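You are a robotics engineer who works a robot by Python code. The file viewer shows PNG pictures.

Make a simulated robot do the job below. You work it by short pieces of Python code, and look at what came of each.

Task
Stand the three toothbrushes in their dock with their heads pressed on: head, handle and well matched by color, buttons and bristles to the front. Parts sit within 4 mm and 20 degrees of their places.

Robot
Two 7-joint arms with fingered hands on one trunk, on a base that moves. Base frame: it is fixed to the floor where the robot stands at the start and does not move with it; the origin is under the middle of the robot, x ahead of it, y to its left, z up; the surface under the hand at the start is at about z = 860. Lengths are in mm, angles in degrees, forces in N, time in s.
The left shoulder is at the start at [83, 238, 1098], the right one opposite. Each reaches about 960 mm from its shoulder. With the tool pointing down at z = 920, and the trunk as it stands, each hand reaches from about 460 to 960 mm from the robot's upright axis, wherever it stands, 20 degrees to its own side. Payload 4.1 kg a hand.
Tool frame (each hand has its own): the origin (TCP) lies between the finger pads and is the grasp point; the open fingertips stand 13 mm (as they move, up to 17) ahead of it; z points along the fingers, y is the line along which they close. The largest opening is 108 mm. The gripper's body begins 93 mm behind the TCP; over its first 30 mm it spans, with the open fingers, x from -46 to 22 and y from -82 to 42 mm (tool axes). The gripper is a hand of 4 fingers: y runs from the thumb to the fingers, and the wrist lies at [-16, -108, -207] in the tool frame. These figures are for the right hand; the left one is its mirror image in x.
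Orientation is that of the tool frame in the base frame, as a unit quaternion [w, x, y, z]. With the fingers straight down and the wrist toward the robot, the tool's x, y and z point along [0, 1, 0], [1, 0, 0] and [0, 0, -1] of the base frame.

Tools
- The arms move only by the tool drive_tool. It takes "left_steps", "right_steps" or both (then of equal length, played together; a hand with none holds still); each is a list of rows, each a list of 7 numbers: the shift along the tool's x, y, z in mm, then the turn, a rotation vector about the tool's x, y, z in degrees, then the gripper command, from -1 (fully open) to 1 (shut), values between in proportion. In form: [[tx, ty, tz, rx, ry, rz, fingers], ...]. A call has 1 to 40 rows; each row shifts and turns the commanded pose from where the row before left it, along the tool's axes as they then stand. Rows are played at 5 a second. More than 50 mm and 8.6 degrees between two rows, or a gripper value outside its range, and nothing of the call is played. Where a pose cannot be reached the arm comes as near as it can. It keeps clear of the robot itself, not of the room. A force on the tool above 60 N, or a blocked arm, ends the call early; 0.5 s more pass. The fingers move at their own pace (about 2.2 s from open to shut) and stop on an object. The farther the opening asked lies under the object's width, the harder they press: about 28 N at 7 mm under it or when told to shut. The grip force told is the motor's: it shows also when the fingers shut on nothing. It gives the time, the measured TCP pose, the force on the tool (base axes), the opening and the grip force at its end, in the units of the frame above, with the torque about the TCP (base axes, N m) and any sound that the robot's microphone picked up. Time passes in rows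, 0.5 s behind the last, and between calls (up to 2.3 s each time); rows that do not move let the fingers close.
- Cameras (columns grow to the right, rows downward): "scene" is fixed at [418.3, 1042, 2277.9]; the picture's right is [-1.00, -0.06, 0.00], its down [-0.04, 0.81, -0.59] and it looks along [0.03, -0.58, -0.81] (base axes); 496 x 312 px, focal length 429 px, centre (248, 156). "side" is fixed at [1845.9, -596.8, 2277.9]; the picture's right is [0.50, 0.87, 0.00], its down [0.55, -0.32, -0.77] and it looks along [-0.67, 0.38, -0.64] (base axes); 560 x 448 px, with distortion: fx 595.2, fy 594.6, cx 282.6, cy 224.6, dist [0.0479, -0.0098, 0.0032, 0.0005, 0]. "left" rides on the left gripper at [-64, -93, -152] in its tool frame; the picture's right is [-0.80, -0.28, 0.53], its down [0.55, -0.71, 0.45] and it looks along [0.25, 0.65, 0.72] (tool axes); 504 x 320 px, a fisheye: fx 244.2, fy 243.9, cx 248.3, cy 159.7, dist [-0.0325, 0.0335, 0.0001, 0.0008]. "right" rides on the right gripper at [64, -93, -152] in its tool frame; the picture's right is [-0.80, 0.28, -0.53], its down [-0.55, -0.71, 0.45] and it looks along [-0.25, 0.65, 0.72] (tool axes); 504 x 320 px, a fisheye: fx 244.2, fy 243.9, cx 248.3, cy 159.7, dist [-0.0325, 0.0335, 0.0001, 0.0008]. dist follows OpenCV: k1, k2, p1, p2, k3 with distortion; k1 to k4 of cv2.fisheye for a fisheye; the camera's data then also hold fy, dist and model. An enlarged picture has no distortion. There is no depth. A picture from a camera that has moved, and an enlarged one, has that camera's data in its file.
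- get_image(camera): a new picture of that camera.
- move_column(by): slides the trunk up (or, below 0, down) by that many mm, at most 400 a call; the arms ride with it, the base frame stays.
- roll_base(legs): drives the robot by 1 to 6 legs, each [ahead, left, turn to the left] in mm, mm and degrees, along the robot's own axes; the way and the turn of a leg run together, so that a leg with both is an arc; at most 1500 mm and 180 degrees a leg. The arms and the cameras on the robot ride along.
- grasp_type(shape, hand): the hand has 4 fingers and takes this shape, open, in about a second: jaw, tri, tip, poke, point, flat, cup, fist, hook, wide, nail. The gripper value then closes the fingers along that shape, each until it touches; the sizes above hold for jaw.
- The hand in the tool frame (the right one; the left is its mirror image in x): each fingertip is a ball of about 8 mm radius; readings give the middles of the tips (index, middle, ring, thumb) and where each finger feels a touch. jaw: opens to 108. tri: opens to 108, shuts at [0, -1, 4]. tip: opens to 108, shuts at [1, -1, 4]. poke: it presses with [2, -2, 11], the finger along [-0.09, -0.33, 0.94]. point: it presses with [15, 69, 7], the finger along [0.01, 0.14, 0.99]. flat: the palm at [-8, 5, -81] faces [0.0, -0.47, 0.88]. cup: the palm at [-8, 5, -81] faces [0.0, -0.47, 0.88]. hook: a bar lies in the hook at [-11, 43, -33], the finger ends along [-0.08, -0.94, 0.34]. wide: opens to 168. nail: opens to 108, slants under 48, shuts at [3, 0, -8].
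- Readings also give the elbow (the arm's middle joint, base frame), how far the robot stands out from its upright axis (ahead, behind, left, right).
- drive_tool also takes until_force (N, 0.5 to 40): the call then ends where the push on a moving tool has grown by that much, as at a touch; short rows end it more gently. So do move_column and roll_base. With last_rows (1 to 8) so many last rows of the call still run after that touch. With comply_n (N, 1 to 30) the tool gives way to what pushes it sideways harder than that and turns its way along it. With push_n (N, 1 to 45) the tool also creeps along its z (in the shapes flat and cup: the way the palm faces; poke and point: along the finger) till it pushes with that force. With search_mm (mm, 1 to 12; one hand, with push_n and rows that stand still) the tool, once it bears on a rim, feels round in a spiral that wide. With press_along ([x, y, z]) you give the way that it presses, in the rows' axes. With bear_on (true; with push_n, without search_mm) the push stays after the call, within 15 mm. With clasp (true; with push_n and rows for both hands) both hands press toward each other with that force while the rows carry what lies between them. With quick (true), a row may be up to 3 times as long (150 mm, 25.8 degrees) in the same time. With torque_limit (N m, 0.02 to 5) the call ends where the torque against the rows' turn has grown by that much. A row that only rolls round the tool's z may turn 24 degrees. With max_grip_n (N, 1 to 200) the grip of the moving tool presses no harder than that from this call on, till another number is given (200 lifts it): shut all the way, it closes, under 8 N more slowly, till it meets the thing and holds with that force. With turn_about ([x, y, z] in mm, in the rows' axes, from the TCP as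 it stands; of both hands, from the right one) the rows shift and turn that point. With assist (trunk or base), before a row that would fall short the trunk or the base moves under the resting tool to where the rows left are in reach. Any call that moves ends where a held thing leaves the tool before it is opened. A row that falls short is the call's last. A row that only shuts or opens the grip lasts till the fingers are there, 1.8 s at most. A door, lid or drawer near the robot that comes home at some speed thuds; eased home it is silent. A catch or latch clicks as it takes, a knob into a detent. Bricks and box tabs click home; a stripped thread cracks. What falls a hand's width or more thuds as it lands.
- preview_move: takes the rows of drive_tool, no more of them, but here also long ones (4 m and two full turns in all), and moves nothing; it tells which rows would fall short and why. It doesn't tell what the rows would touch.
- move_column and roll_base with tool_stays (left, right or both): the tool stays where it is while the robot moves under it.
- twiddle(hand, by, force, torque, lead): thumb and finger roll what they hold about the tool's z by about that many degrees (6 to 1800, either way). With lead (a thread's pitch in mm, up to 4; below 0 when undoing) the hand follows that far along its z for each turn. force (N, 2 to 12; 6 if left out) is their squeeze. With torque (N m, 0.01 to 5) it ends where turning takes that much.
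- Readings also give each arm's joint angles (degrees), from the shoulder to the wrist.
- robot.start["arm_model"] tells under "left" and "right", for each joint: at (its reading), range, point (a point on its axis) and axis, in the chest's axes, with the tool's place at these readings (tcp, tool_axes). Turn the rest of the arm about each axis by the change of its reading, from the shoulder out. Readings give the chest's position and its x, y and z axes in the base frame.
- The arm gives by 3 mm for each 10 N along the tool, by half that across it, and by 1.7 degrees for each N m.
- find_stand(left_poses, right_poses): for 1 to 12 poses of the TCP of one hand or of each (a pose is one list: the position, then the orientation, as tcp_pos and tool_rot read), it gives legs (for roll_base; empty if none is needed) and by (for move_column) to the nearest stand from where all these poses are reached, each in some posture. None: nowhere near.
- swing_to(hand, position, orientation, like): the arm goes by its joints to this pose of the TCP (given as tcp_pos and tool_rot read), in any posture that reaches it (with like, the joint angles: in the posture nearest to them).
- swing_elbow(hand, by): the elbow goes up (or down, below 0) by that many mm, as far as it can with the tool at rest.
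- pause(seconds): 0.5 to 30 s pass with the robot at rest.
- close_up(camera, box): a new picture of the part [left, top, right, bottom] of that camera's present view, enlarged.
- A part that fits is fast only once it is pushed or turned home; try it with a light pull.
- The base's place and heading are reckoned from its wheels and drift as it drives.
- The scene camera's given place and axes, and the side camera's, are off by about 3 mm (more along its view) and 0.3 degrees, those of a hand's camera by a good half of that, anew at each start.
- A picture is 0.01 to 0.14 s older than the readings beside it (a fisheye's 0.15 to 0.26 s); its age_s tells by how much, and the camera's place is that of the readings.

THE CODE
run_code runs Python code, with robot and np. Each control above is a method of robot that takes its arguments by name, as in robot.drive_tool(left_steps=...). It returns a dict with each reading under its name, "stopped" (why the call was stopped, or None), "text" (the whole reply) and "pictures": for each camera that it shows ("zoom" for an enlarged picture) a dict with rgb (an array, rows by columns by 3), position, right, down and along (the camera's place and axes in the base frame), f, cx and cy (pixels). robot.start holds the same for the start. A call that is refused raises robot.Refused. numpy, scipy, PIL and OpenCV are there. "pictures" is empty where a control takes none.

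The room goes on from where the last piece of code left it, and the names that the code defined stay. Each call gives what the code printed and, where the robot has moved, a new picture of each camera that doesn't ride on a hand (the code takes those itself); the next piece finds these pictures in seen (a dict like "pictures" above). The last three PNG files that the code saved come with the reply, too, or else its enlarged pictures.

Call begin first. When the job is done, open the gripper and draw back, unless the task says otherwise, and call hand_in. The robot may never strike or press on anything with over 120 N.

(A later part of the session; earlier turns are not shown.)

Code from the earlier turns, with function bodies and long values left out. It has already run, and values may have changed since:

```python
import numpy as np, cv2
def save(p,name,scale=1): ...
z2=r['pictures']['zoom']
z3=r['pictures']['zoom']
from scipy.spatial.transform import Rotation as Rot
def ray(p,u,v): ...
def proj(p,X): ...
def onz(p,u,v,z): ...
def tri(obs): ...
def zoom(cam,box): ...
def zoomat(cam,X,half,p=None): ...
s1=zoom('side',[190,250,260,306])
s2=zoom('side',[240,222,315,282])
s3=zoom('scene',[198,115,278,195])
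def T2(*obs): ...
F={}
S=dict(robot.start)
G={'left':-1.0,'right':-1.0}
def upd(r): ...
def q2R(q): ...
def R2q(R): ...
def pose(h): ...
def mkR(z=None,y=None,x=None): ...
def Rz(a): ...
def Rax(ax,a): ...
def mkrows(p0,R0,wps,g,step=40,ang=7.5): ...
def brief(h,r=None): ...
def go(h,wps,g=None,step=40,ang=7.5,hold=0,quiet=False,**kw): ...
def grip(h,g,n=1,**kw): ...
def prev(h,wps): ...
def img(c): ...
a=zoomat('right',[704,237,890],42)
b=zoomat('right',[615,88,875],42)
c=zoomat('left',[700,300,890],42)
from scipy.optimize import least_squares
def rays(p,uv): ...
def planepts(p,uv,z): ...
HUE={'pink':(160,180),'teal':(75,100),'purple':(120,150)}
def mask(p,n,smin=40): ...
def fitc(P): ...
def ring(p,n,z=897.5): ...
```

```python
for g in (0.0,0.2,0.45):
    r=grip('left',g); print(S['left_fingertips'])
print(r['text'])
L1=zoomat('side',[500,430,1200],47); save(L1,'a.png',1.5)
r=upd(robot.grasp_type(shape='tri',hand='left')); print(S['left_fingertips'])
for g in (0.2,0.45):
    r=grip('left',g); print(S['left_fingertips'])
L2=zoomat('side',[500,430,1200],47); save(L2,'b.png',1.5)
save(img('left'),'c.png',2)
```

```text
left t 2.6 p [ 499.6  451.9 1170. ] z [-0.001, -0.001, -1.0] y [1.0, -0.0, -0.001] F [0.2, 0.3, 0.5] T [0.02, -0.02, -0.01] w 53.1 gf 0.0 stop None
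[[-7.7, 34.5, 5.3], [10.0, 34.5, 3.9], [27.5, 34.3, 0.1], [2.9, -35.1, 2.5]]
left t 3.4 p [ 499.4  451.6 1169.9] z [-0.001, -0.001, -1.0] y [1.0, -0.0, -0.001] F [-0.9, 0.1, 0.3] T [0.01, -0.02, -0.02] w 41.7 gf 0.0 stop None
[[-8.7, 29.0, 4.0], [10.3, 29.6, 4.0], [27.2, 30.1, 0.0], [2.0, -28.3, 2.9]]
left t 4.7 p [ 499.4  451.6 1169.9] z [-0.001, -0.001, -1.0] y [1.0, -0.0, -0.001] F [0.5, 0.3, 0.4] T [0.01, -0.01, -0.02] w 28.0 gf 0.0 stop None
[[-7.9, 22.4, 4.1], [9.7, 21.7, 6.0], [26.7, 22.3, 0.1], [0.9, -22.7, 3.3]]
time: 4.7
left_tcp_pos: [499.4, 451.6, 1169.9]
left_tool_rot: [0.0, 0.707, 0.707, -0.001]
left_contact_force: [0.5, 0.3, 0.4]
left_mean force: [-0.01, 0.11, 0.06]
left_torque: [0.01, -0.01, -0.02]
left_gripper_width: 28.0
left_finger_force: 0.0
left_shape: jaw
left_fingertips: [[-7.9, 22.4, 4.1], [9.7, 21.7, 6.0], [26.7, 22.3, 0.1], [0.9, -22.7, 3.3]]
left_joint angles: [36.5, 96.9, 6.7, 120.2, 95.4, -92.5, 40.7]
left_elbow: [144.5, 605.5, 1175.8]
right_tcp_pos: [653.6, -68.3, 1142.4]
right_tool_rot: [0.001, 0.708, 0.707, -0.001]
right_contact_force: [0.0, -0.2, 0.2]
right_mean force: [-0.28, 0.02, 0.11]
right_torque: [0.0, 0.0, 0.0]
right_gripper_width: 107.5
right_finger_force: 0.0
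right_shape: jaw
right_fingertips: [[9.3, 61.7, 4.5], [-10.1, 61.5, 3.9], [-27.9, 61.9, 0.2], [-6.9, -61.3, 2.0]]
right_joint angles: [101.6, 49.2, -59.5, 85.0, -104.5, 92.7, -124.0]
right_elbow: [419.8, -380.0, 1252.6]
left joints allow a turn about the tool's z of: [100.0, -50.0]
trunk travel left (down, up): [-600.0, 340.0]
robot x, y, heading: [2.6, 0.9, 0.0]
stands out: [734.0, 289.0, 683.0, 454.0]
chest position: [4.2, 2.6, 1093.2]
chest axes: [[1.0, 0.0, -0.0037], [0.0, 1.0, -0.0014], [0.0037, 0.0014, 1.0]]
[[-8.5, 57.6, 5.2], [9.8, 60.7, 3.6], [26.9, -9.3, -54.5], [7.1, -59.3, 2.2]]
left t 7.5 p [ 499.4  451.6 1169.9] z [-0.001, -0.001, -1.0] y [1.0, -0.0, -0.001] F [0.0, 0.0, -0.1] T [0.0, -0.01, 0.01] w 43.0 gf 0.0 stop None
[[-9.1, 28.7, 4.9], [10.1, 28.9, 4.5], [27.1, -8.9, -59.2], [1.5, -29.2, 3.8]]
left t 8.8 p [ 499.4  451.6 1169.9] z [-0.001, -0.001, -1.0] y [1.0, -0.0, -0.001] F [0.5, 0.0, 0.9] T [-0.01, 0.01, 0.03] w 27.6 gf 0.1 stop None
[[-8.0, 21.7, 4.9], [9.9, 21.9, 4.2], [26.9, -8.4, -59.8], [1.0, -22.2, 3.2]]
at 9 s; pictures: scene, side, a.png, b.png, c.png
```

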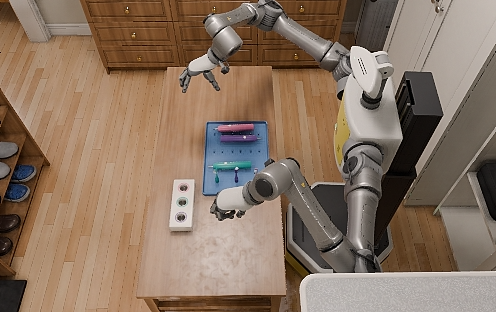

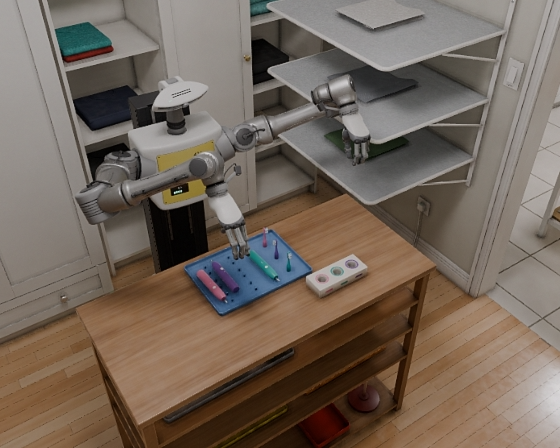

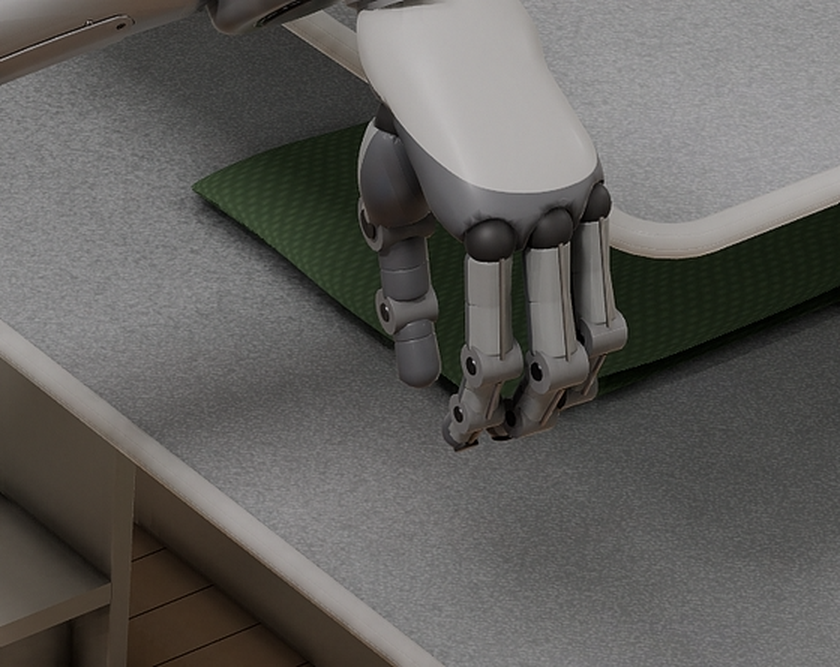

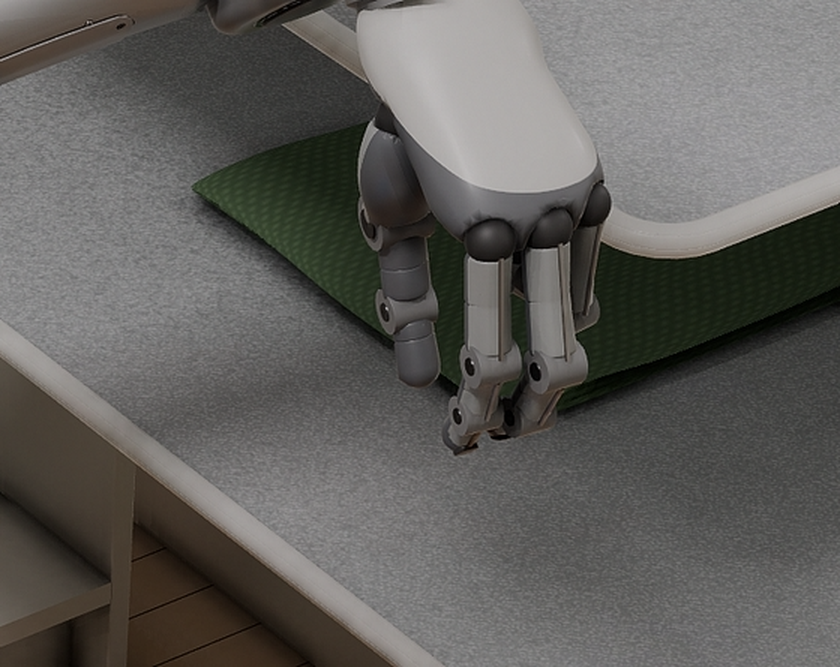

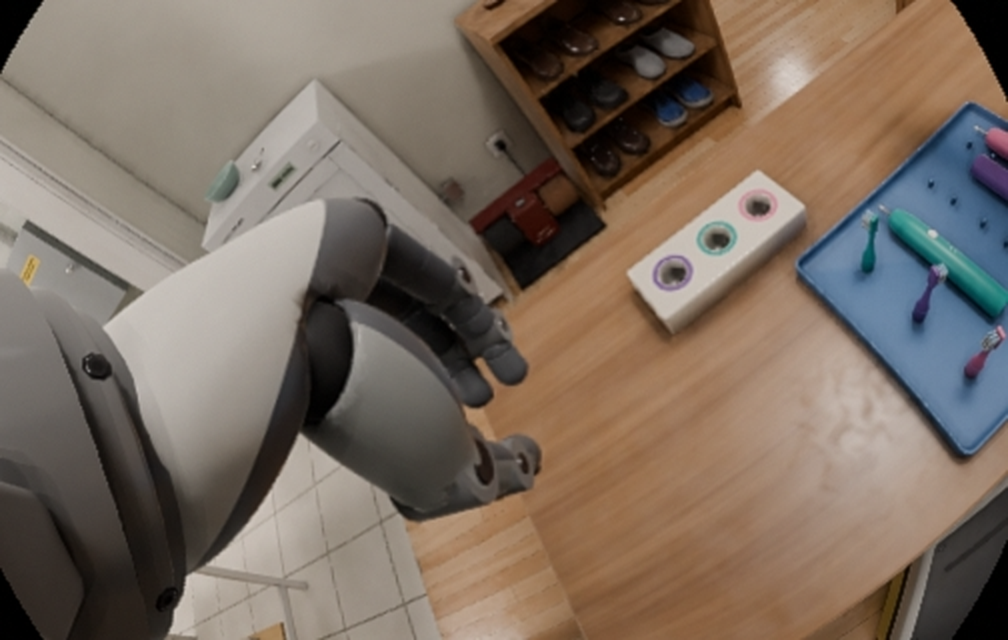

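```python
ps=robot.start['pictures']['side']; pc=robot.start['pictures']['scene']
for cand in [(378,66),(380,135),(378,203)]:
    print(cand,tri([(ps,*cand),(pc,301,277)]))
print('table',tri([(ps,436,267),(pc,137,296)]),tri([(ps,352,195),(pc,286,294)]),tri([(ps,77,313),(pc,272,66)]))
AM=robot.start['arm_model']
def fk(h,q,full=False):
    m=AM[h]; R=np.eye(3); t=np.zeros(3); pts=[]
    for i in range(7):
        ax=np.array(m['axis'][i]); pt=np.array(m['point'][i])
        pts.append(R@pt+t)
        Ri=Rot.from_rotvec(ax/np.linalg.norm(ax)*np.radians(q[i]-m['at'][i])).as_matrix()
        t=t+R@(pt-Ri@pt); R=R@Ri
    p=R@np.array(m['tcp'])+t; Rt=R@np.array(m['tool_axes']).T
    return (p,Rt,np.array(pts)) if full else (p,Rt)
def chest(): return np.array(S['chest position']),np.array(S['chest axes']).T
def ik(h,p,R,q0,c=None,w=0.02):
    cp,cR=chest() if c is None else c
    pl=cR.T@(np.array(p)-cp); Rl=cR.T@R
    rg=np.array(AM[h]['range']); q0=np.clip(np.array(q0,float),rg[:,0]+1.01,rg[:,1]-1.01)
    def f(q):
        a,b=fk(h,q); return np.r_[a-pl,np.degrees(Rot.from_matrix(b.T@Rl).as_rotvec())*3,w*(q-q0)]
    s=least_squares(f,q0,bounds=(rg[:,0]+1,rg[:,1]-1)); e=f(s.x)
    pts=fk(h,s.x,True)[2]@cR.T+cp
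    return s.x,np.linalg.norm(e[:6]),pts[3],pts[5],float(np.min(np.minimum(s.x-rg[:,0],rg[:,1]-s.x)))
def iks(h,p,R,c=None,n=14):
    rg=np.array(AM[h]['range']); rng=np.random.default_rng(0); out=[]
    for i in range(n):
        r=ik(h,p,R,rg[:,0]+(rg[:,1]-rg[:,0])*(0.15+0.7*rng.random(7)),c,0.005)
        if r[1]<1: out.append(r)
    return sorted(out,key=lambda r:-r[4])
print(fk('left',S['left_joint angles'])[0]+chest()[0])
def side(psi,th=0):
    z=np.array([np.cos(np.radians(psi))*np.cos(np.radians(th)),np.sin(np.radians(psi))*np.cos(np.radians(th)),-np.sin(np.radians(th))]); return mkR(z=z,x=[0,0,-1])
def down(phi): return mkR(z=[0,0,-1],y=[np.cos(np.radians(phi)),np.sin(np.radians(phi)),0])
for nm,p,R in [('pinkpick',[564,-110,879],down(97)),('tealpick',[560,83,879],down(96)),('purpick',[490,-58,879],down(-86)),('pinkplace',[705,208,970],side(-80)),('purplace',[697,333,970],side(-80))]:
    print(nm)
    for r in iks('left',p,R)[:4]: print('   ',r[0],r[2],r[3],round(r[4]))
```

```text
(378, 66) (array([ 308.4,  689.1, 1361.1]), [16.7, 16.7])
(380, 135) (array([ 329. ,  646.7, 1133.2]), [42.0, 42.0])
(378, 203) (array([350.3, 590.7, 884.8]), [99.1, 99.1])
table (array([811.9, 606.2, 849. ]), [0.3, 0.3]) (array([325.4, 582.5, 857.5]), [10.1, 10.1]) (array([ 392.9, -527. ,  844.6]), [7.2, 7.2])
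[ 494.1  451.2 1175.5]
pinkpick
    [ 110.5    0.9 -109.3   48.7  -64.7  104.5  -23.9] [ 430.7   67.2 1192.3] [ 561.2 -219.4 1086. ] 10
    [ 109.9    1.  -108.    48.6  -66.1  105.2  -23.7] [ 432.    68.7 1189.5] [ 561.2 -219.4 1086. ] 10
    [102.1   1.8 -91.1  47.7 -83.7 114.  -21.6] [ 444.5   84.2 1151.6] [ 561.1 -219.4 1086. ] 1
    [ 122.7   -2.6 -115.6   69.7  133.1  -91.4  171. ] [ 391.1   28.6 1249.7] [ 561.1 -219.3 1086. ] 1
tealpick
    [ 112.5   28.  -116.1   83.7  -69.8   91.9  -20. ] [ 448.2  234.1 1262.3] [ 555.2  -26.3 1086. ] 23
    [ 108.9   29.3 -110.5   83.5  -73.9   96.1  -18.7] [ 454.4  247.5 1244.3] [ 555.2  -26.3 1086. ] 19
    [ 97.1  31.4 -92.3  83.2 -86.8 109.9 -16.3] [ 468.1  279.9 1179.4] [ 555.2  -26.3 1086. ] 5
    [ 129.    18.  -129.4  104.2  127.3  -71.2  171. ] [ 397.6  145.1 1337.5] [ 555.2  -26.3 1086. ] 1
purpick
    [ 52.3  24.2 -41.5 123.8  68.1 -87.9   3.4] [404.5 326.5 903.5] [ 498.6   51.1 1086. ] 20
    [ 56.6  29.5 -47.2 124.2  70.7 -80.4   6. ] [416.7 350.4 938.3] [ 498.6   51.1 1086. ] 20
    [ 59.   32.  -50.3 124.3  71.9 -76.6   7.1] [422.1 360.4 957.1] [ 498.6   51.1 1086. ] 20
    [ 117.    40.  -122.8  124.3   66.    -6.2   38.3] [ 421.1  305.5 1303.3] [ 498.6   51.1 1086. ] 20
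pinkplace
    [  71.9   73.   -91.2   87.3 -117.2  -29.5  -60.1] [ 320.   543.9 1124. ] [562.5 393.  953.9] 47
    [  78.9   72.1 -102.8   86.6 -109.7  -34.7  -63.8] [ 330.9  533.6 1146.1] [562.5 393.  953.9] 44
    [  63.6   73.1  -77.4   88.5 -128.2  -23.4  -53.3] [ 307.9  552.9 1097.5] [562.5 393.  953.9] 36
    [  78.2   74.  -102.7  109.7  101.5   33.6   77.8] [ 320.2  541.7 1147.3] [562.5 393.  953.8] 34
purplace
    [  81.2   78.2 -110.8   76.9 -122.8  -47.3  -46.2] [ 299.1  553.9 1164.2] [554.5 518.  953.9] 36
    [  73.1   79.8  -97.    78.1 -131.2  -42.5  -42.1] [ 285.   565.5 1144.3] [554.5 518.  953.9] 33
    [  79.8   80.4 -115.7   99.1   76.7   44.9  104.1] [ 284.3  563.5 1161.5] [554.5 518.  953.8] 31
    [ 38.5   8.5  47.6  98.2  66.9 -91.6  39.8] [338.2 290.3 814.7] [554.5 518.  953.9] 23
at 9 s; pictures: none, as the robot has not moved
```

```python
print(prev('right',[([560,-380,1180],None)])['text'])
r=go('right',[([560,-380,1180],None)])
print(S['right_elbow'],S['stands out'])
r=upd(robot.roll_base(legs=[[0,-150,0]])); print(r['text'])
```

```text
every row is in reach
right fingertips at the last pose, as now bent (base frame): [[619.0, -372.0, 1176.0], [620.0, -391.0, 1176.0], [620.0, -409.0, 1180.0], [497.0, -388.0, 1178.0]]
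right t 11.7 p [ 556.2 -381.5 1182.1] z [-0.0, -0.003, -1.0] y [1.0, -0.001, 0.0] F [-0.5, 0.5, -0.2] T [-0.01, 0.0, -0.02] w 107.5 gf 0.1 stop None
[213.3, -580.3, 1230.7] [638.0, 289.0, 682.0, 648.0]
time: 13.5
left_tcp_pos: [498.8, 294.9, 1170.4]
left_tool_rot: [-0.001, 0.708, 0.707, -0.001]
left_contact_force: [-0.2, -0.2, 0.1]
left_torque: [0.03, 0.0, 0.0]
left_gripper_width: 28.2
left_finger_force: 0.0
left_shape: tri
left_fingertips: [[-10.2, 22.7, 5.6], [9.8, 23.8, 4.4], [26.9, -8.4, -59.8], [1.5, -22.3, 3.7]]
left_joint angles: [36.6, 96.8, 6.4, 120.1, 95.3, -92.5, 40.6]
left_elbow: [147.9, 451.2, 1177.2]
right_tcp_pos: [555.4, -538.1, 1181.7]
right_tool_rot: [0.0, 0.708, 0.707, -0.001]
right_contact_force: [-0.8, 0.5, -0.2]
right_torque: [0.01, 0.03, 0.0]
right_gripper_width: 107.5
right_finger_force: 0.0
right_shape: jaw
right_fingertips: [[9.3, 61.7, 4.5], [-10.1, 61.5, 3.9], [-27.9, 61.9, 0.2], [-6.9, -61.3, 2.0]]
right_joint angles: [85.9, 92.3, -48.2, 95.5, -86.9, 87.5, -153.2]
right_elbow: [214.1, -733.3, 1233.3]
trunk travel left (down, up): [-600.0, 340.0]
robot x, y, heading: [-3.4, -156.5, 0.2]
stands out: [638.0, 289.0, 681.0, 649.0]
chest position: [3.8, -155.1, 1093.5]
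chest axes: [[1.0, -0.0008, -0.0028], [0.0008, 1.0, 0.0008], [0.0028, -0.0008, 1.0]]
at 14 s; pictures: scene, side
```

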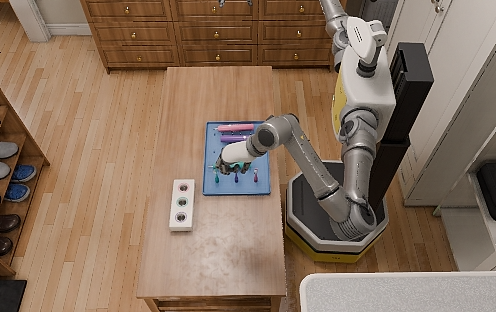

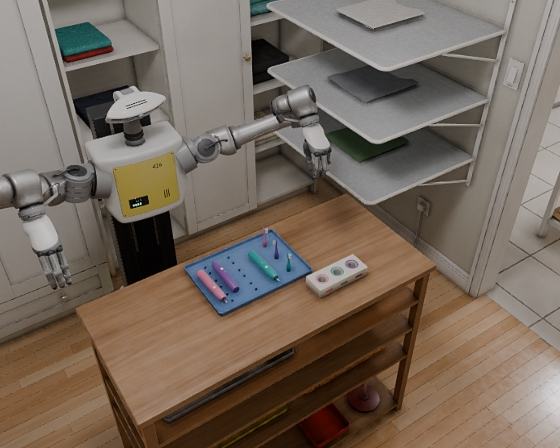

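```python
for nm,p,R in [('pinkpick',[564,-110,879],down(97)),('pinkhover',[564,-110,1000],down(97)),('tealpick',[560,83,879],down(96)),('purpick',[490,-58,879],down(-86)),('pinkplace',[705,208,970],side(-70)),('purplace',[697,333,970],side(-70)),('top0',[705,208,995],down(0)),('top90',[697,333,995],down(60)),('top-90',[697,333,995],down(-60))]:
    print(nm)
    for r in iks('left',p,R)[:5]: print('   ',r[0],r[2],r[3],round(r[4]))
```

```text
pinkpick
    [ 109.1   24.3 -110.1   77.9  -71.5   97.2  -18.5] [ 456.5   56.8 1237.9] [ 561.2 -219.4 1085.9] 18
    [ 98.4  26.2 -93.   77.5 -84.8 109.8 -15.9] [ 470.8   86.  1178.9] [ 561.2 -219.4 1085.9] 5
    [ 128.    14.4 -126.9   98.3  130.2  -74.4  171. ] [ 398.9  -35.6 1325.2] [ 561.1 -219.3 1086. ] 1
    [  94.6   28.   -85.1  101.7  100.7 -114.  -171. ] [ 472.3  104.3 1161.2] [ 560.9 -219.3 1086. ] 1
    [ 94.9  26.1 -87.4  77.4 -89.2 114.  -15.7] [ 473.3   92.2 1158.4] [ 561.2 -219.4 1085.9] 1
pinkhover
    [ 116.4   29.5 -103.7   76.7  -69.   108.2  -23.5] [ 433.4   74.1 1295.7] [ 561.2 -219.4 1206.9] 7
    [111.2  30.1 -95.   76.4 -75.  114.  -21.6] [ 445.7   85.8 1268.3] [ 561.2 -219.4 1206.9] 1
tealpick
    [ 109.5   48.7 -118.2   95.9  -81.7   90.   -25.7] [ 416.9  212.6 1270.1] [ 555.3  -26.3 1085.9] 25
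    [ 105.5   50.3 -111.9   95.9  -84.9   94.4  -25.2] [ 418.6  227.  1251.1] [ 555.3  -26.3 1085.9] 21
    [ 86.2  52.6 -82.8  96.1 -99.4 114.  -25.9] [ 421.5  269.2 1155.7] [ 555.3  -26.3 1085.9] 1
purpick
    [ 106.9   63.8 -125.2  115.2  -32.6   21.8  113.8] [ 365.7  303.7 1260.6] [ 498.6   51.1 1086. ] 22
    [ 43.2  42.2 -25.8 108.5 -95.1  87.4 150.3] [347.6 293.9 917.7] [ 498.6   51.  1086. ] 22
    [ 45.6  46.2 -30.9 108.6 -92.1  82.1 150.7] [349.6 309.9 941.4] [ 498.6   51.  1086. ] 21
    [ 49.4  51.3 -38.3 108.8 -88.   75.1 150.7] [352.2 327.4 975.3] [ 498.6   51.  1086. ] 21
    [ 38.7  36.8 -22.  131.4  80.6 -95.2  -9.3] [334.8 272.4 879.9] [ 498.6   51.1 1085.9] 13
pinkplace
    [  74.1   82.3 -102.1   80.2 -116.7  -39.5  -53.6] [ 271.2  414.3 1153.5] [532.5 365.4 953.9] 45
    [  68.3   82.9  -92.9   80.8 -121.7  -36.3  -51.2] [ 262.6  420.2 1140.6] [532.5 365.4 953.9] 42
    [  74.7   84.  -107.   103.2   90.1   38.8   91.8] [ 260.7  419.1 1157.6] [532.5 365.5 953.8] 40
    [  60.1   83.2  -80.1   81.7 -129.3  -32.1  -46.9] [ 251.6  426.9 1122.2] [532.5 365.4 953.9] 35
    [  56.6   83.   -74.4   82.2 -133.   -30.3  -44.7] [ 247.   429.3 1113.8] [532.5 365.4 953.9] 31
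purplace
    [  75.3   82.4 -110.8   61.7 -125.3  -55.3  -36.8] [ 269.4  415.1 1154.1] [524.5 490.4 953.9] 36
    [  67.    83.9  -95.7   63.1 -134.   -51.1  -33.4] [ 254.6  424.3 1138.3] [524.5 490.4 953.9] 30
    [  74.6   84.6 -118.1   84.2   72.    53.1  116.1] [ 253.8  422.9 1154.4] [524.6 490.5 953.8] 29
    [ 38.5  22.8  55.   84.   69.9 -89.1  34.4] [333.7 226.  845.7] [524.5 490.4 953.8] 26
    [  56.8   84.5  -78.2   64.8 -144.3  -46.7  -28.7] [ 239.4  432.5 1118.6] [524.5 490.4 953.9] 20
top0
    [ 63.   72.3 -47.3 105.3  66.  -74.9  47.3] [ 311.7  392.4 1110.4] [ 596.8  224.2 1201.9] 39
    [ 79.3  78.7 -72.  106.2  71.5 -62.4  52.2] [ 298.6  393.5 1179.6] [ 596.8  224.2 1202. ] 38
    [  93.4   78.4  -89.1   82.9  -89.    53.8 -152.4] [ 303.5  377.5 1224.4] [ 596.8  224.1 1202. ] 20
    [110.6  -4.  110.7  83.4 -69.8 -75.  -60.3] [ 438.4  -67.8 1203.1] [ 596.8  224.1 1201.9] 19
    [  72.3   74.7  -55.2   82.7 -101.5   67.8 -153.9] [ 312.9  388.6 1151.5] [ 596.8  224.1 1202. ] 18
top90
    [ 104.5   74.4 -105.8   73.6 -101.4   76.2  -99.3] [ 318.9  351.  1259.1] [ 628.9  247.3 1202. ] 39
    [ 104.    74.5 -104.9   73.6 -101.8   76.5  -99.4] [ 318.8  351.8 1257.6] [ 628.9  247.3 1202. ] 39
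    [ 100.3   75.   -98.5   73.8 -104.5   79.   -99.9] [ 318.8  357.5 1245.5] [ 628.9  247.3 1202. ] 36
    [  80.    74.1  -64.    74.9 -119.4   91.8 -104.8] [ 323.4  376.4 1177.1] [ 628.9  247.3 1202. ] 23
    [ 83.5  -0.9  71.9  73.9 -74.3 -80.7   9.5] [ 463.6   -0.4 1055.1] [ 628.9  247.3 1201.9] 22
top-90
    [ 81.3  73.  -87.2  42.6 -37.   78.9 101. ] [ 330.3  372.9 1167.7] [ 656.9  434.8 1202. ] 36
    [ 59.3  60.4 -13.9  64.2  91.2 -99.3 -47. ] [ 349.3  359.4 1067.8] [ 656.9  434.8 1201.9] 16
    [  59.    59.2  -11.6   64.2   89.3 -100.6  -47. ] [ 352.3  355.9 1063.1] [ 656.9  434.8 1201.9] 14
    [  61.8   56.4   -4.4   37.4 -103.9  103.   107.7] [ 367.2  341.9 1069.3] [ 656.9  434.8 1202. ] 12
    [  58.6   57.1   -7.6   64.1   85.6 -103.1  -47.1] [ 358.1  348.8 1054.9] [ 656.9  434.8 1201.9] 12
at 14 s; pictures: none, as the robot has not moved
```

```python
r=upd(robot.move_column(by=100)); brief('left')
def swing(h,p,R,like=None):
    kw={} if like is None else dict(like=[float(v) for v in like])
    r=upd(robot.swing_to(hand=h,position=[float(v) for v in p],orientation=R2q(R),**kw)); brief(h); print('  q',S[h+'_joint angles'],'elbow',S[h+'_elbow'],'chest',S['chest position']); return r
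sol=ik('left',[564,20,1120],down(97),[112,45,-110,90,-75,95,-25]); print(sol)
r=swing('left',[564,20,1120],down(97),sol[0])
```

```text
left t 15.3 p [ 499.5  296.8 1268.8] z [-0.001, -0.001, -1.0] y [1.0, -0.001, -0.001] F [-0.6, 0.4, -0.7] T [-0.05, -0.02, 0.01] w 28.2 gf 0.0 stop None
(array([ 119.3,   46.6, -109.8,   88.8,  -72.7,  104.9,  -30.3]), np.float64(0.0016670410714267614), array([ 397.5,  181.6, 1427.2]), array([ 561.2,  -89.4, 1326.9]), 10.135134941726292)
left t 20.4 p [ 564.1   19.3 1120.4] z [-0.002, 0.002, -1.0] y [-0.122, 0.993, 0.002] F [-0.4, -0.7, -0.2] T [0.02, 0.0, 0.03] w 28.3 gf 0.0 stop None
  q [120.6, 46.9, -111.1, 89.9, -71.7, 104.1, -30.0] elbow [395.7, 184.4, 1432.6] chest [5.6, -156.1, 1193.5]
at 20 s; pictures: scene, side
```

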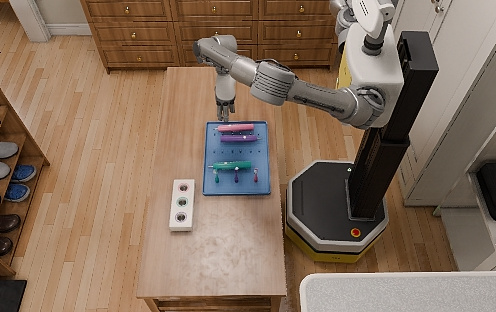

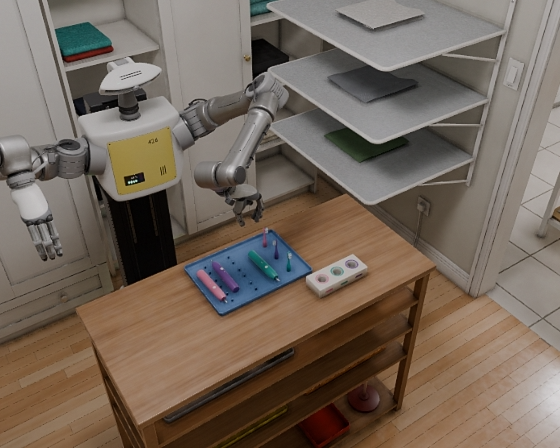

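```python
def tpt(h,v):
    p,R=pose(h); return p+R@np.array(v,float)
def still(h,n=2): return upd(robot.drive_tool(**{h+'_steps':[[0,0,0,0,0,0,G[h]]]*n}))
go('left',[([564,-60,1010],down(97))],g=0.25,hold=2)
A=zoomat('left',[560,-90,880],60); save(A,'a.png',2)
go('left',[([564,-110,945],down(97))],hold=2); print(S['left_joint angles'])
B=zoomat('left',[564,-110,890],75); save(B,'b.png',2)
C=zoomat('side',[560,-110,910],40); save(C,'c.png',2)
```

```text
left t 22.0 p [ 562.4  -60.2 1008.5] z [0.002, -0.004, -1.0] y [-0.124, 0.992, -0.004] F [-0.5, 0.4, -0.1] T [0.0, 0.0, -0.01] w 37.7 gf 0.0 stop None
left t 23.3 p [ 564.8 -109.8  946.1] z [-0.002, -0.0, -1.0] y [-0.124, 0.992, 0.0] F [-0.1, -0.1, -0.3] T [0.01, -0.01, 0.0] w 37.7 gf 0.1 stop None
[107.0, 22.7, -111.5, 77.7, -72.5, 94.9, -17.0]
at 23 s; pictures: scene, side, a.png, b.png, c.png
```

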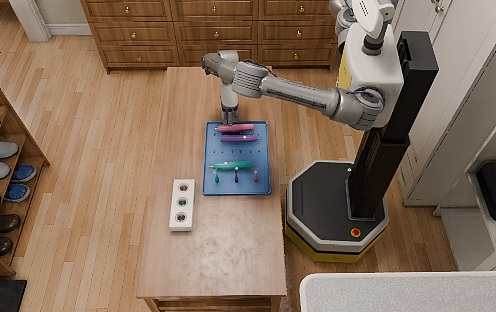

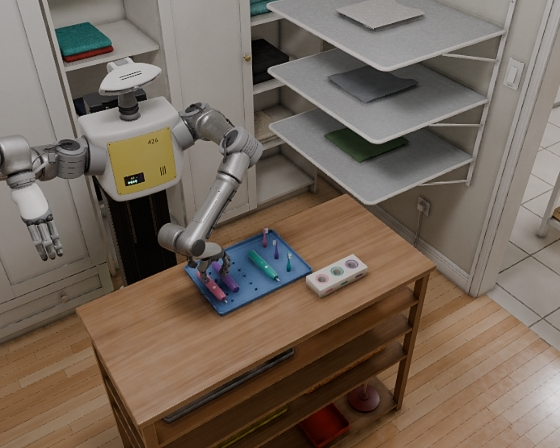

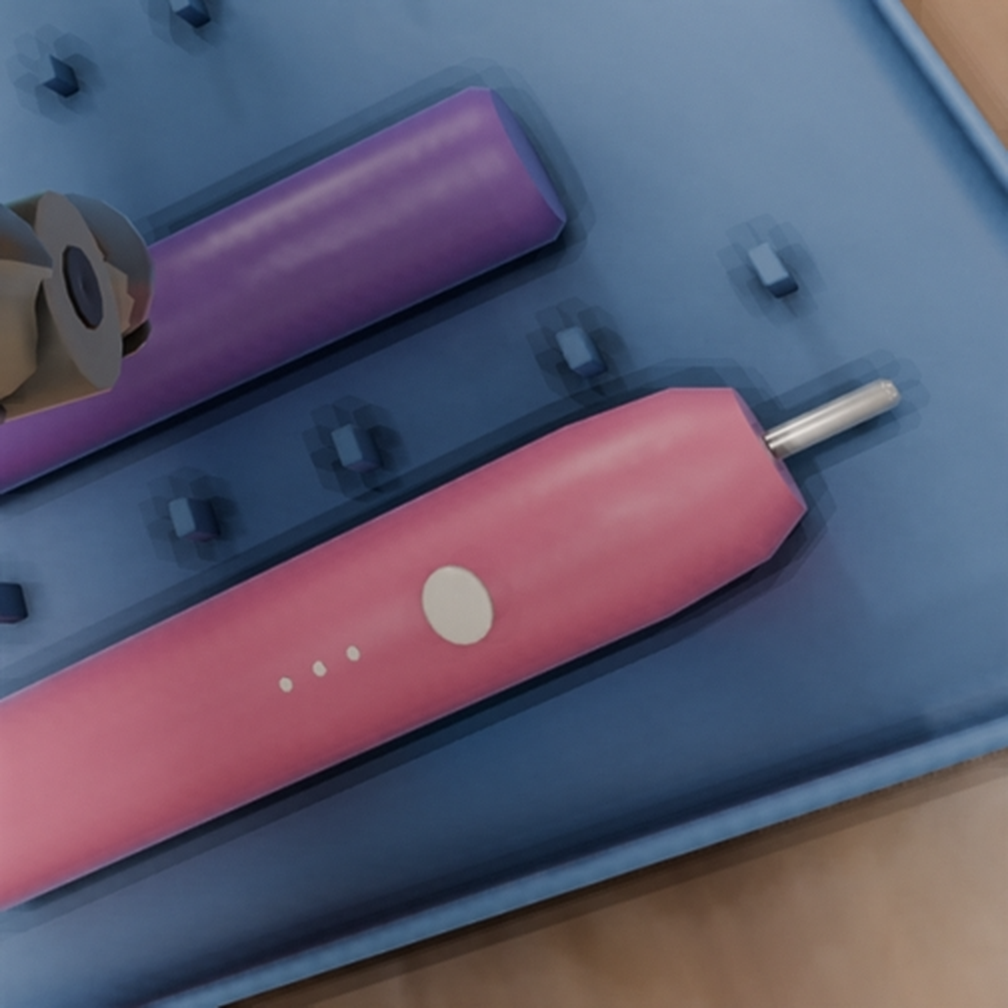

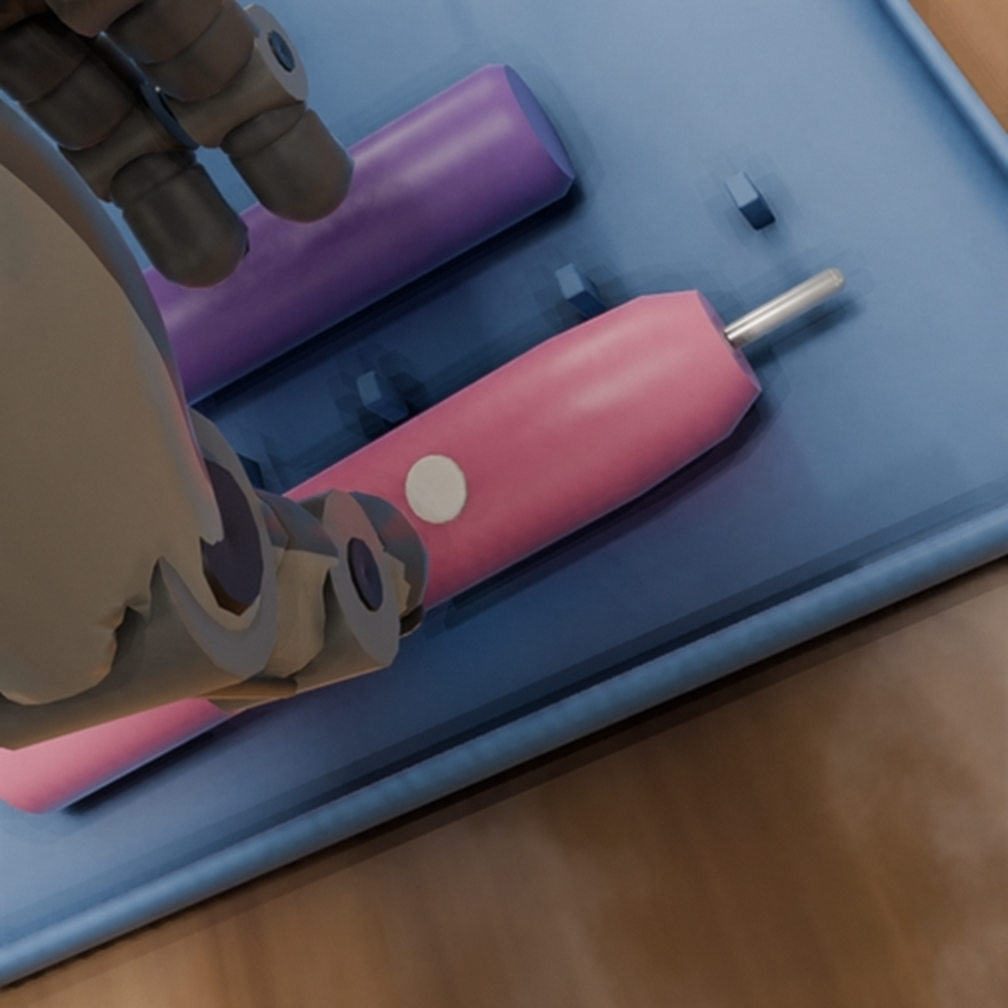

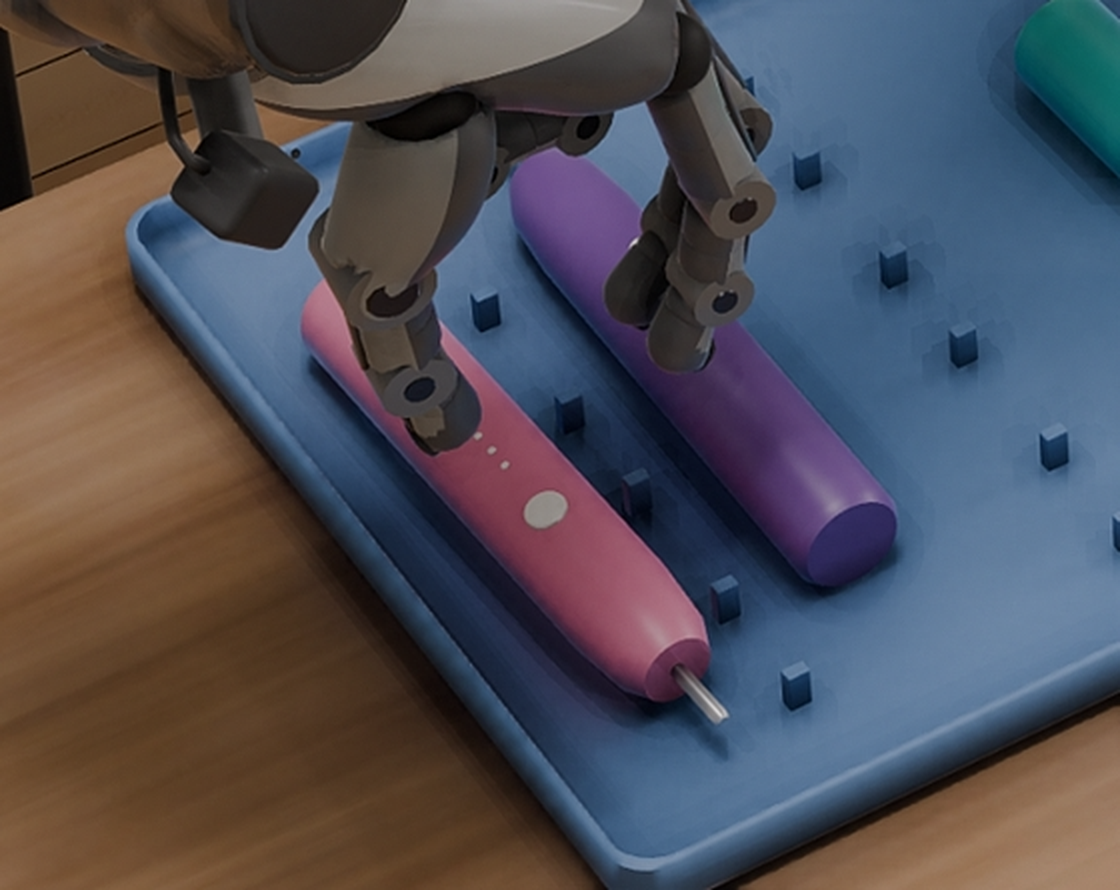

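```python
def OZ(p,u,v,z,s=2): return onz(p,u/s,v/s,z)
for n,a_,b_,z in [('btn',(457,605),(436,489),889),('tip',(892,391),(838,278),875),('sh',(772,445),(730,338),875),('stud585',(573,345),(569,277),871.5),('stud543',(346,441),(369,386),871.5),('stud618',(766,260),(740,187),871.5)]:
    print(n,OZ(A,*a_,z),OZ(B,*b_,z),T2((A,*a_),(B,*b_)))
print('side btn',OZ(C,545,509,889), T2((C,545,509),(B,436,489)), T2((C,722,716),(B,838,278)))
print(A['position'],B['position'])
print(S['left_fingertips'])
for t in S['left_fingertips']: print(tpt('left',t), proj(C,tpt('left',t))*2, proj(B,tpt('left',t))*2)
```

```text
btn [ 557.5 -113.8  889. ] [ 557.2 -112.3  889. ] (array([ 559.2, -114.4,  894.3]), [0.1, 0.1])
tip [ 626.1 -102.2  875. ] [ 626.  -100.3  875. ] (array([ 626.4, -103.1,  881.6]), [0.1, 0.1])
sh [ 607.4 -104.2  875. ] [ 607.1 -102.4  875. ] (array([ 608. , -105.1,  881.3]), [0.0, 0.0])
stud585 [585.  -81.5 871.5] [585.  -79.1 871.5] (array([586.6, -83.1, 879.2]), [0.3, 0.3])
stud543 [542.8 -84.1 871.5] [542.5 -82.3 871.5] (array([544.8, -85.2, 877.1]), [0.2, 0.2])
stud618 [618.2 -79.  871.5] [618.1 -77.2 871.5] (array([618.7, -80.5, 877.8]), [0.1, 0.1])
side btn [ 557.4 -114.3  889. ] (array([ 557.7, -113.6,  889.8]), [0.9, 0.9]) (array([ 626.3, -101.9,  877. ]), [0.7, 0.7])
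[ 636.8 -145.5 1160.1] [ 640.8 -195.3 1096.5]
[[-10.0, 26.7, 4.9], [9.1, 27.6, 4.2], [26.9, -8.4, -59.8], [1.6, -28.2, 2.9]]
[571.4 -82.1 941.2] [[681.6 337.2]] [[304.3 167.5]]
[552.3 -83.5 941.9] [[640.  286.8]] [[195.4 230.2]]
[ 539.3 -121.5 1006. ] [[443.6 105.3]] [[-214.8  367.9]]
[ 566.7 -138.   943.2] [[449.1 404.3]] [[355.2 558.5]]
at 23 s; pictures: none, as the robot has not moved
```

```python
go('left',[([565,-109.5,900],down(97))],step=20,hold=1)
go('left',[([565,-109.5,878],down(97))],step=5,until_force=4,hold=1)
B=zoomat('left',tpt('left',[0,0,0]),60); save(B,'b.png',2)
C=zoomat('side',[560,-110,890],35); save(C,'c.png',2)
```

```text
left t 24.2 p [ 567.1 -110.2  900.5] z [-0.002, 0.002, -1.0] y [-0.124, 0.992, 0.002] F [0.8, 0.0, 0.2] T [0.04, 0.02, -0.02] w 37.7 gf 0.2 stop None
left t 25.6 p [ 566.1 -107.8  888.5] z [0.002, 0.008, -1.0] y [-0.118, 0.993, 0.008] F [0.7, -0.2, 0.4] T [0.04, -0.02, -0.03] w 37.7 gf 0.0 stop stopped in row 4 (left hand): the force on the tool changed by as much as was asked; the commanded pose now lies on the row's line, as far along as the tool got
   ['left_touch: [-, [8.8, 46.8, -0.9], -, -]']
at 26 s; pictures: scene, side, b.png, c.png
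```

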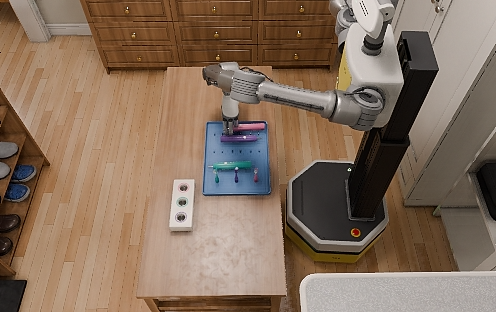

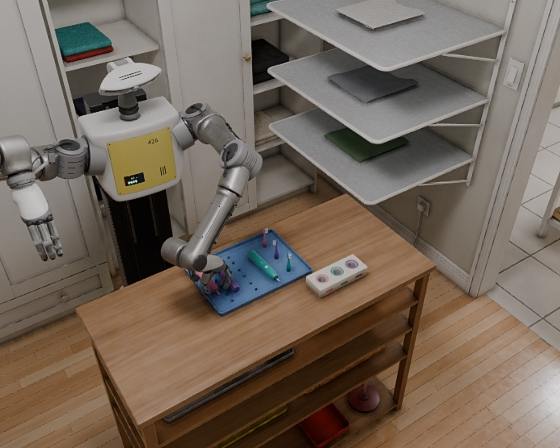

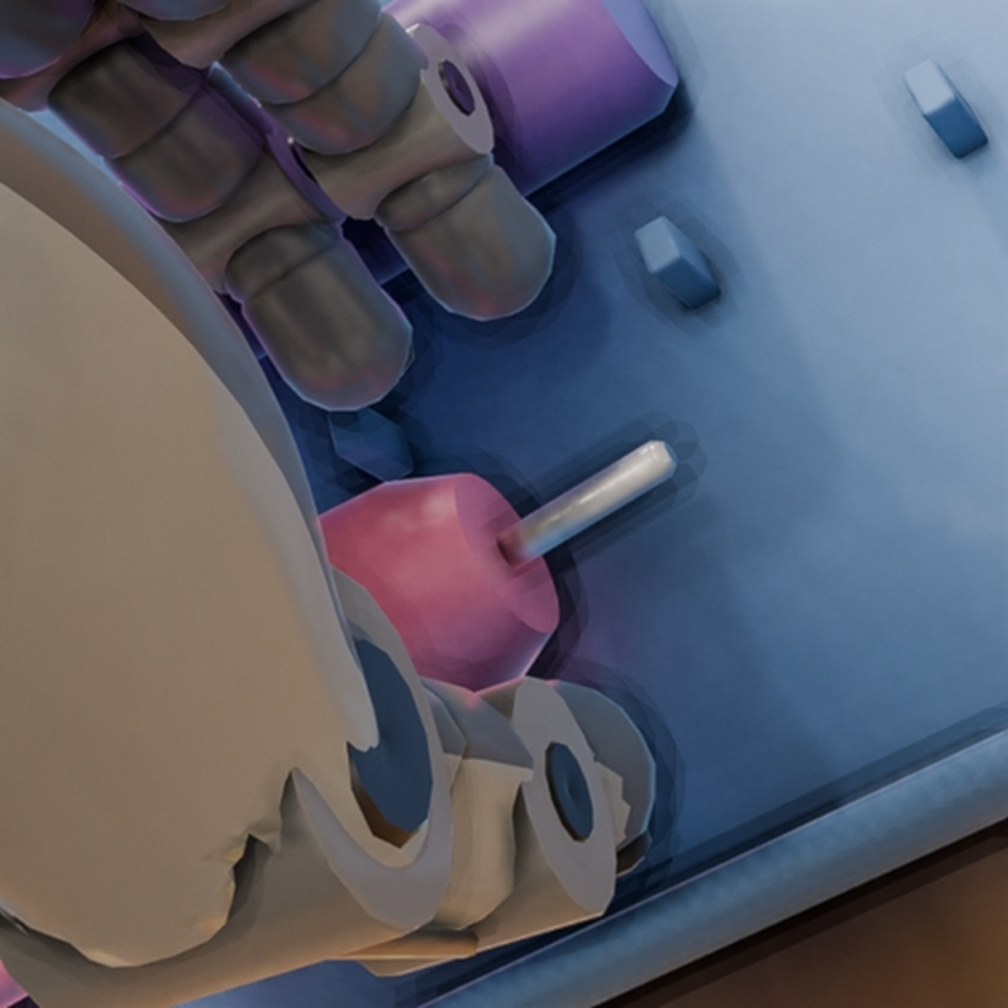

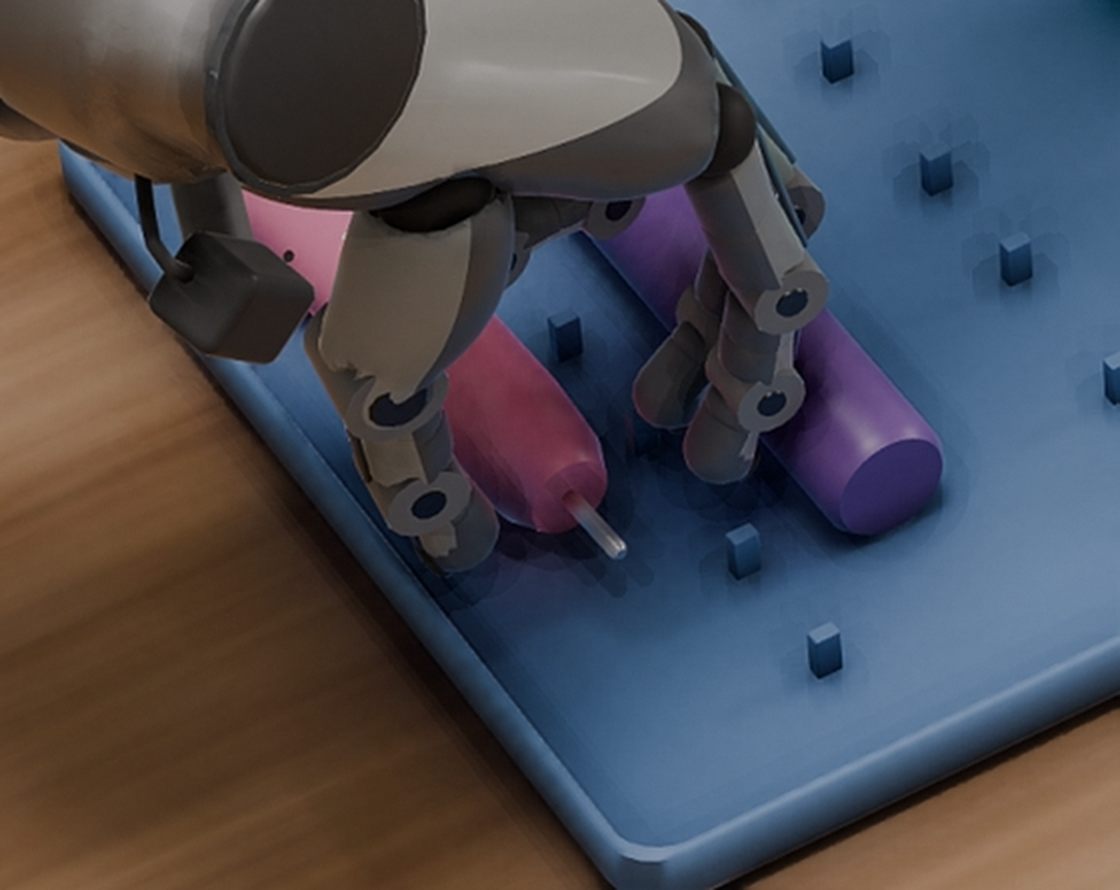

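```python
print(OZ(B,660,458,875),OZ(C,620,551,875),OZ(B,510,550,875), OZ(B,657,240,871.5),OZ(C,743,530,871.5), OZ(C,891,486,875))
go('left',[([565,-109,905],down(97))],step=8,quiet=True)
go('left',[([545,-100,990],down(97))],hold=2)
A=zoomat('left',[520,-95,880],70); save(A,'a.png',2)
s1b=zoom('side',[190,250,260,306]); save(s1b,'b.png',2)
s3b=zoom('scene',[198,115,278,195]); save(s3b,'c.png',2)
```

```text
[ 578.  -105.5  875. ] [ 579.6 -107.   875. ] [ 559.4 -107.9  875. ] [583.4 -79.6 871.5] [583.5 -81.4 871.5] [590.5 -51.  875. ]
left t 27.8 p [ 547.1 -101.   990.2] z [0.0, -0.004, -1.0] y [-0.126, 0.992, -0.004] F [-0.1, 0.2, -0.6] T [0.05, -0.03, 0.02] w 37.7 gf 0.0 stop None
at 28 s; pictures: scene, side, a.png, b.png, c.png
```

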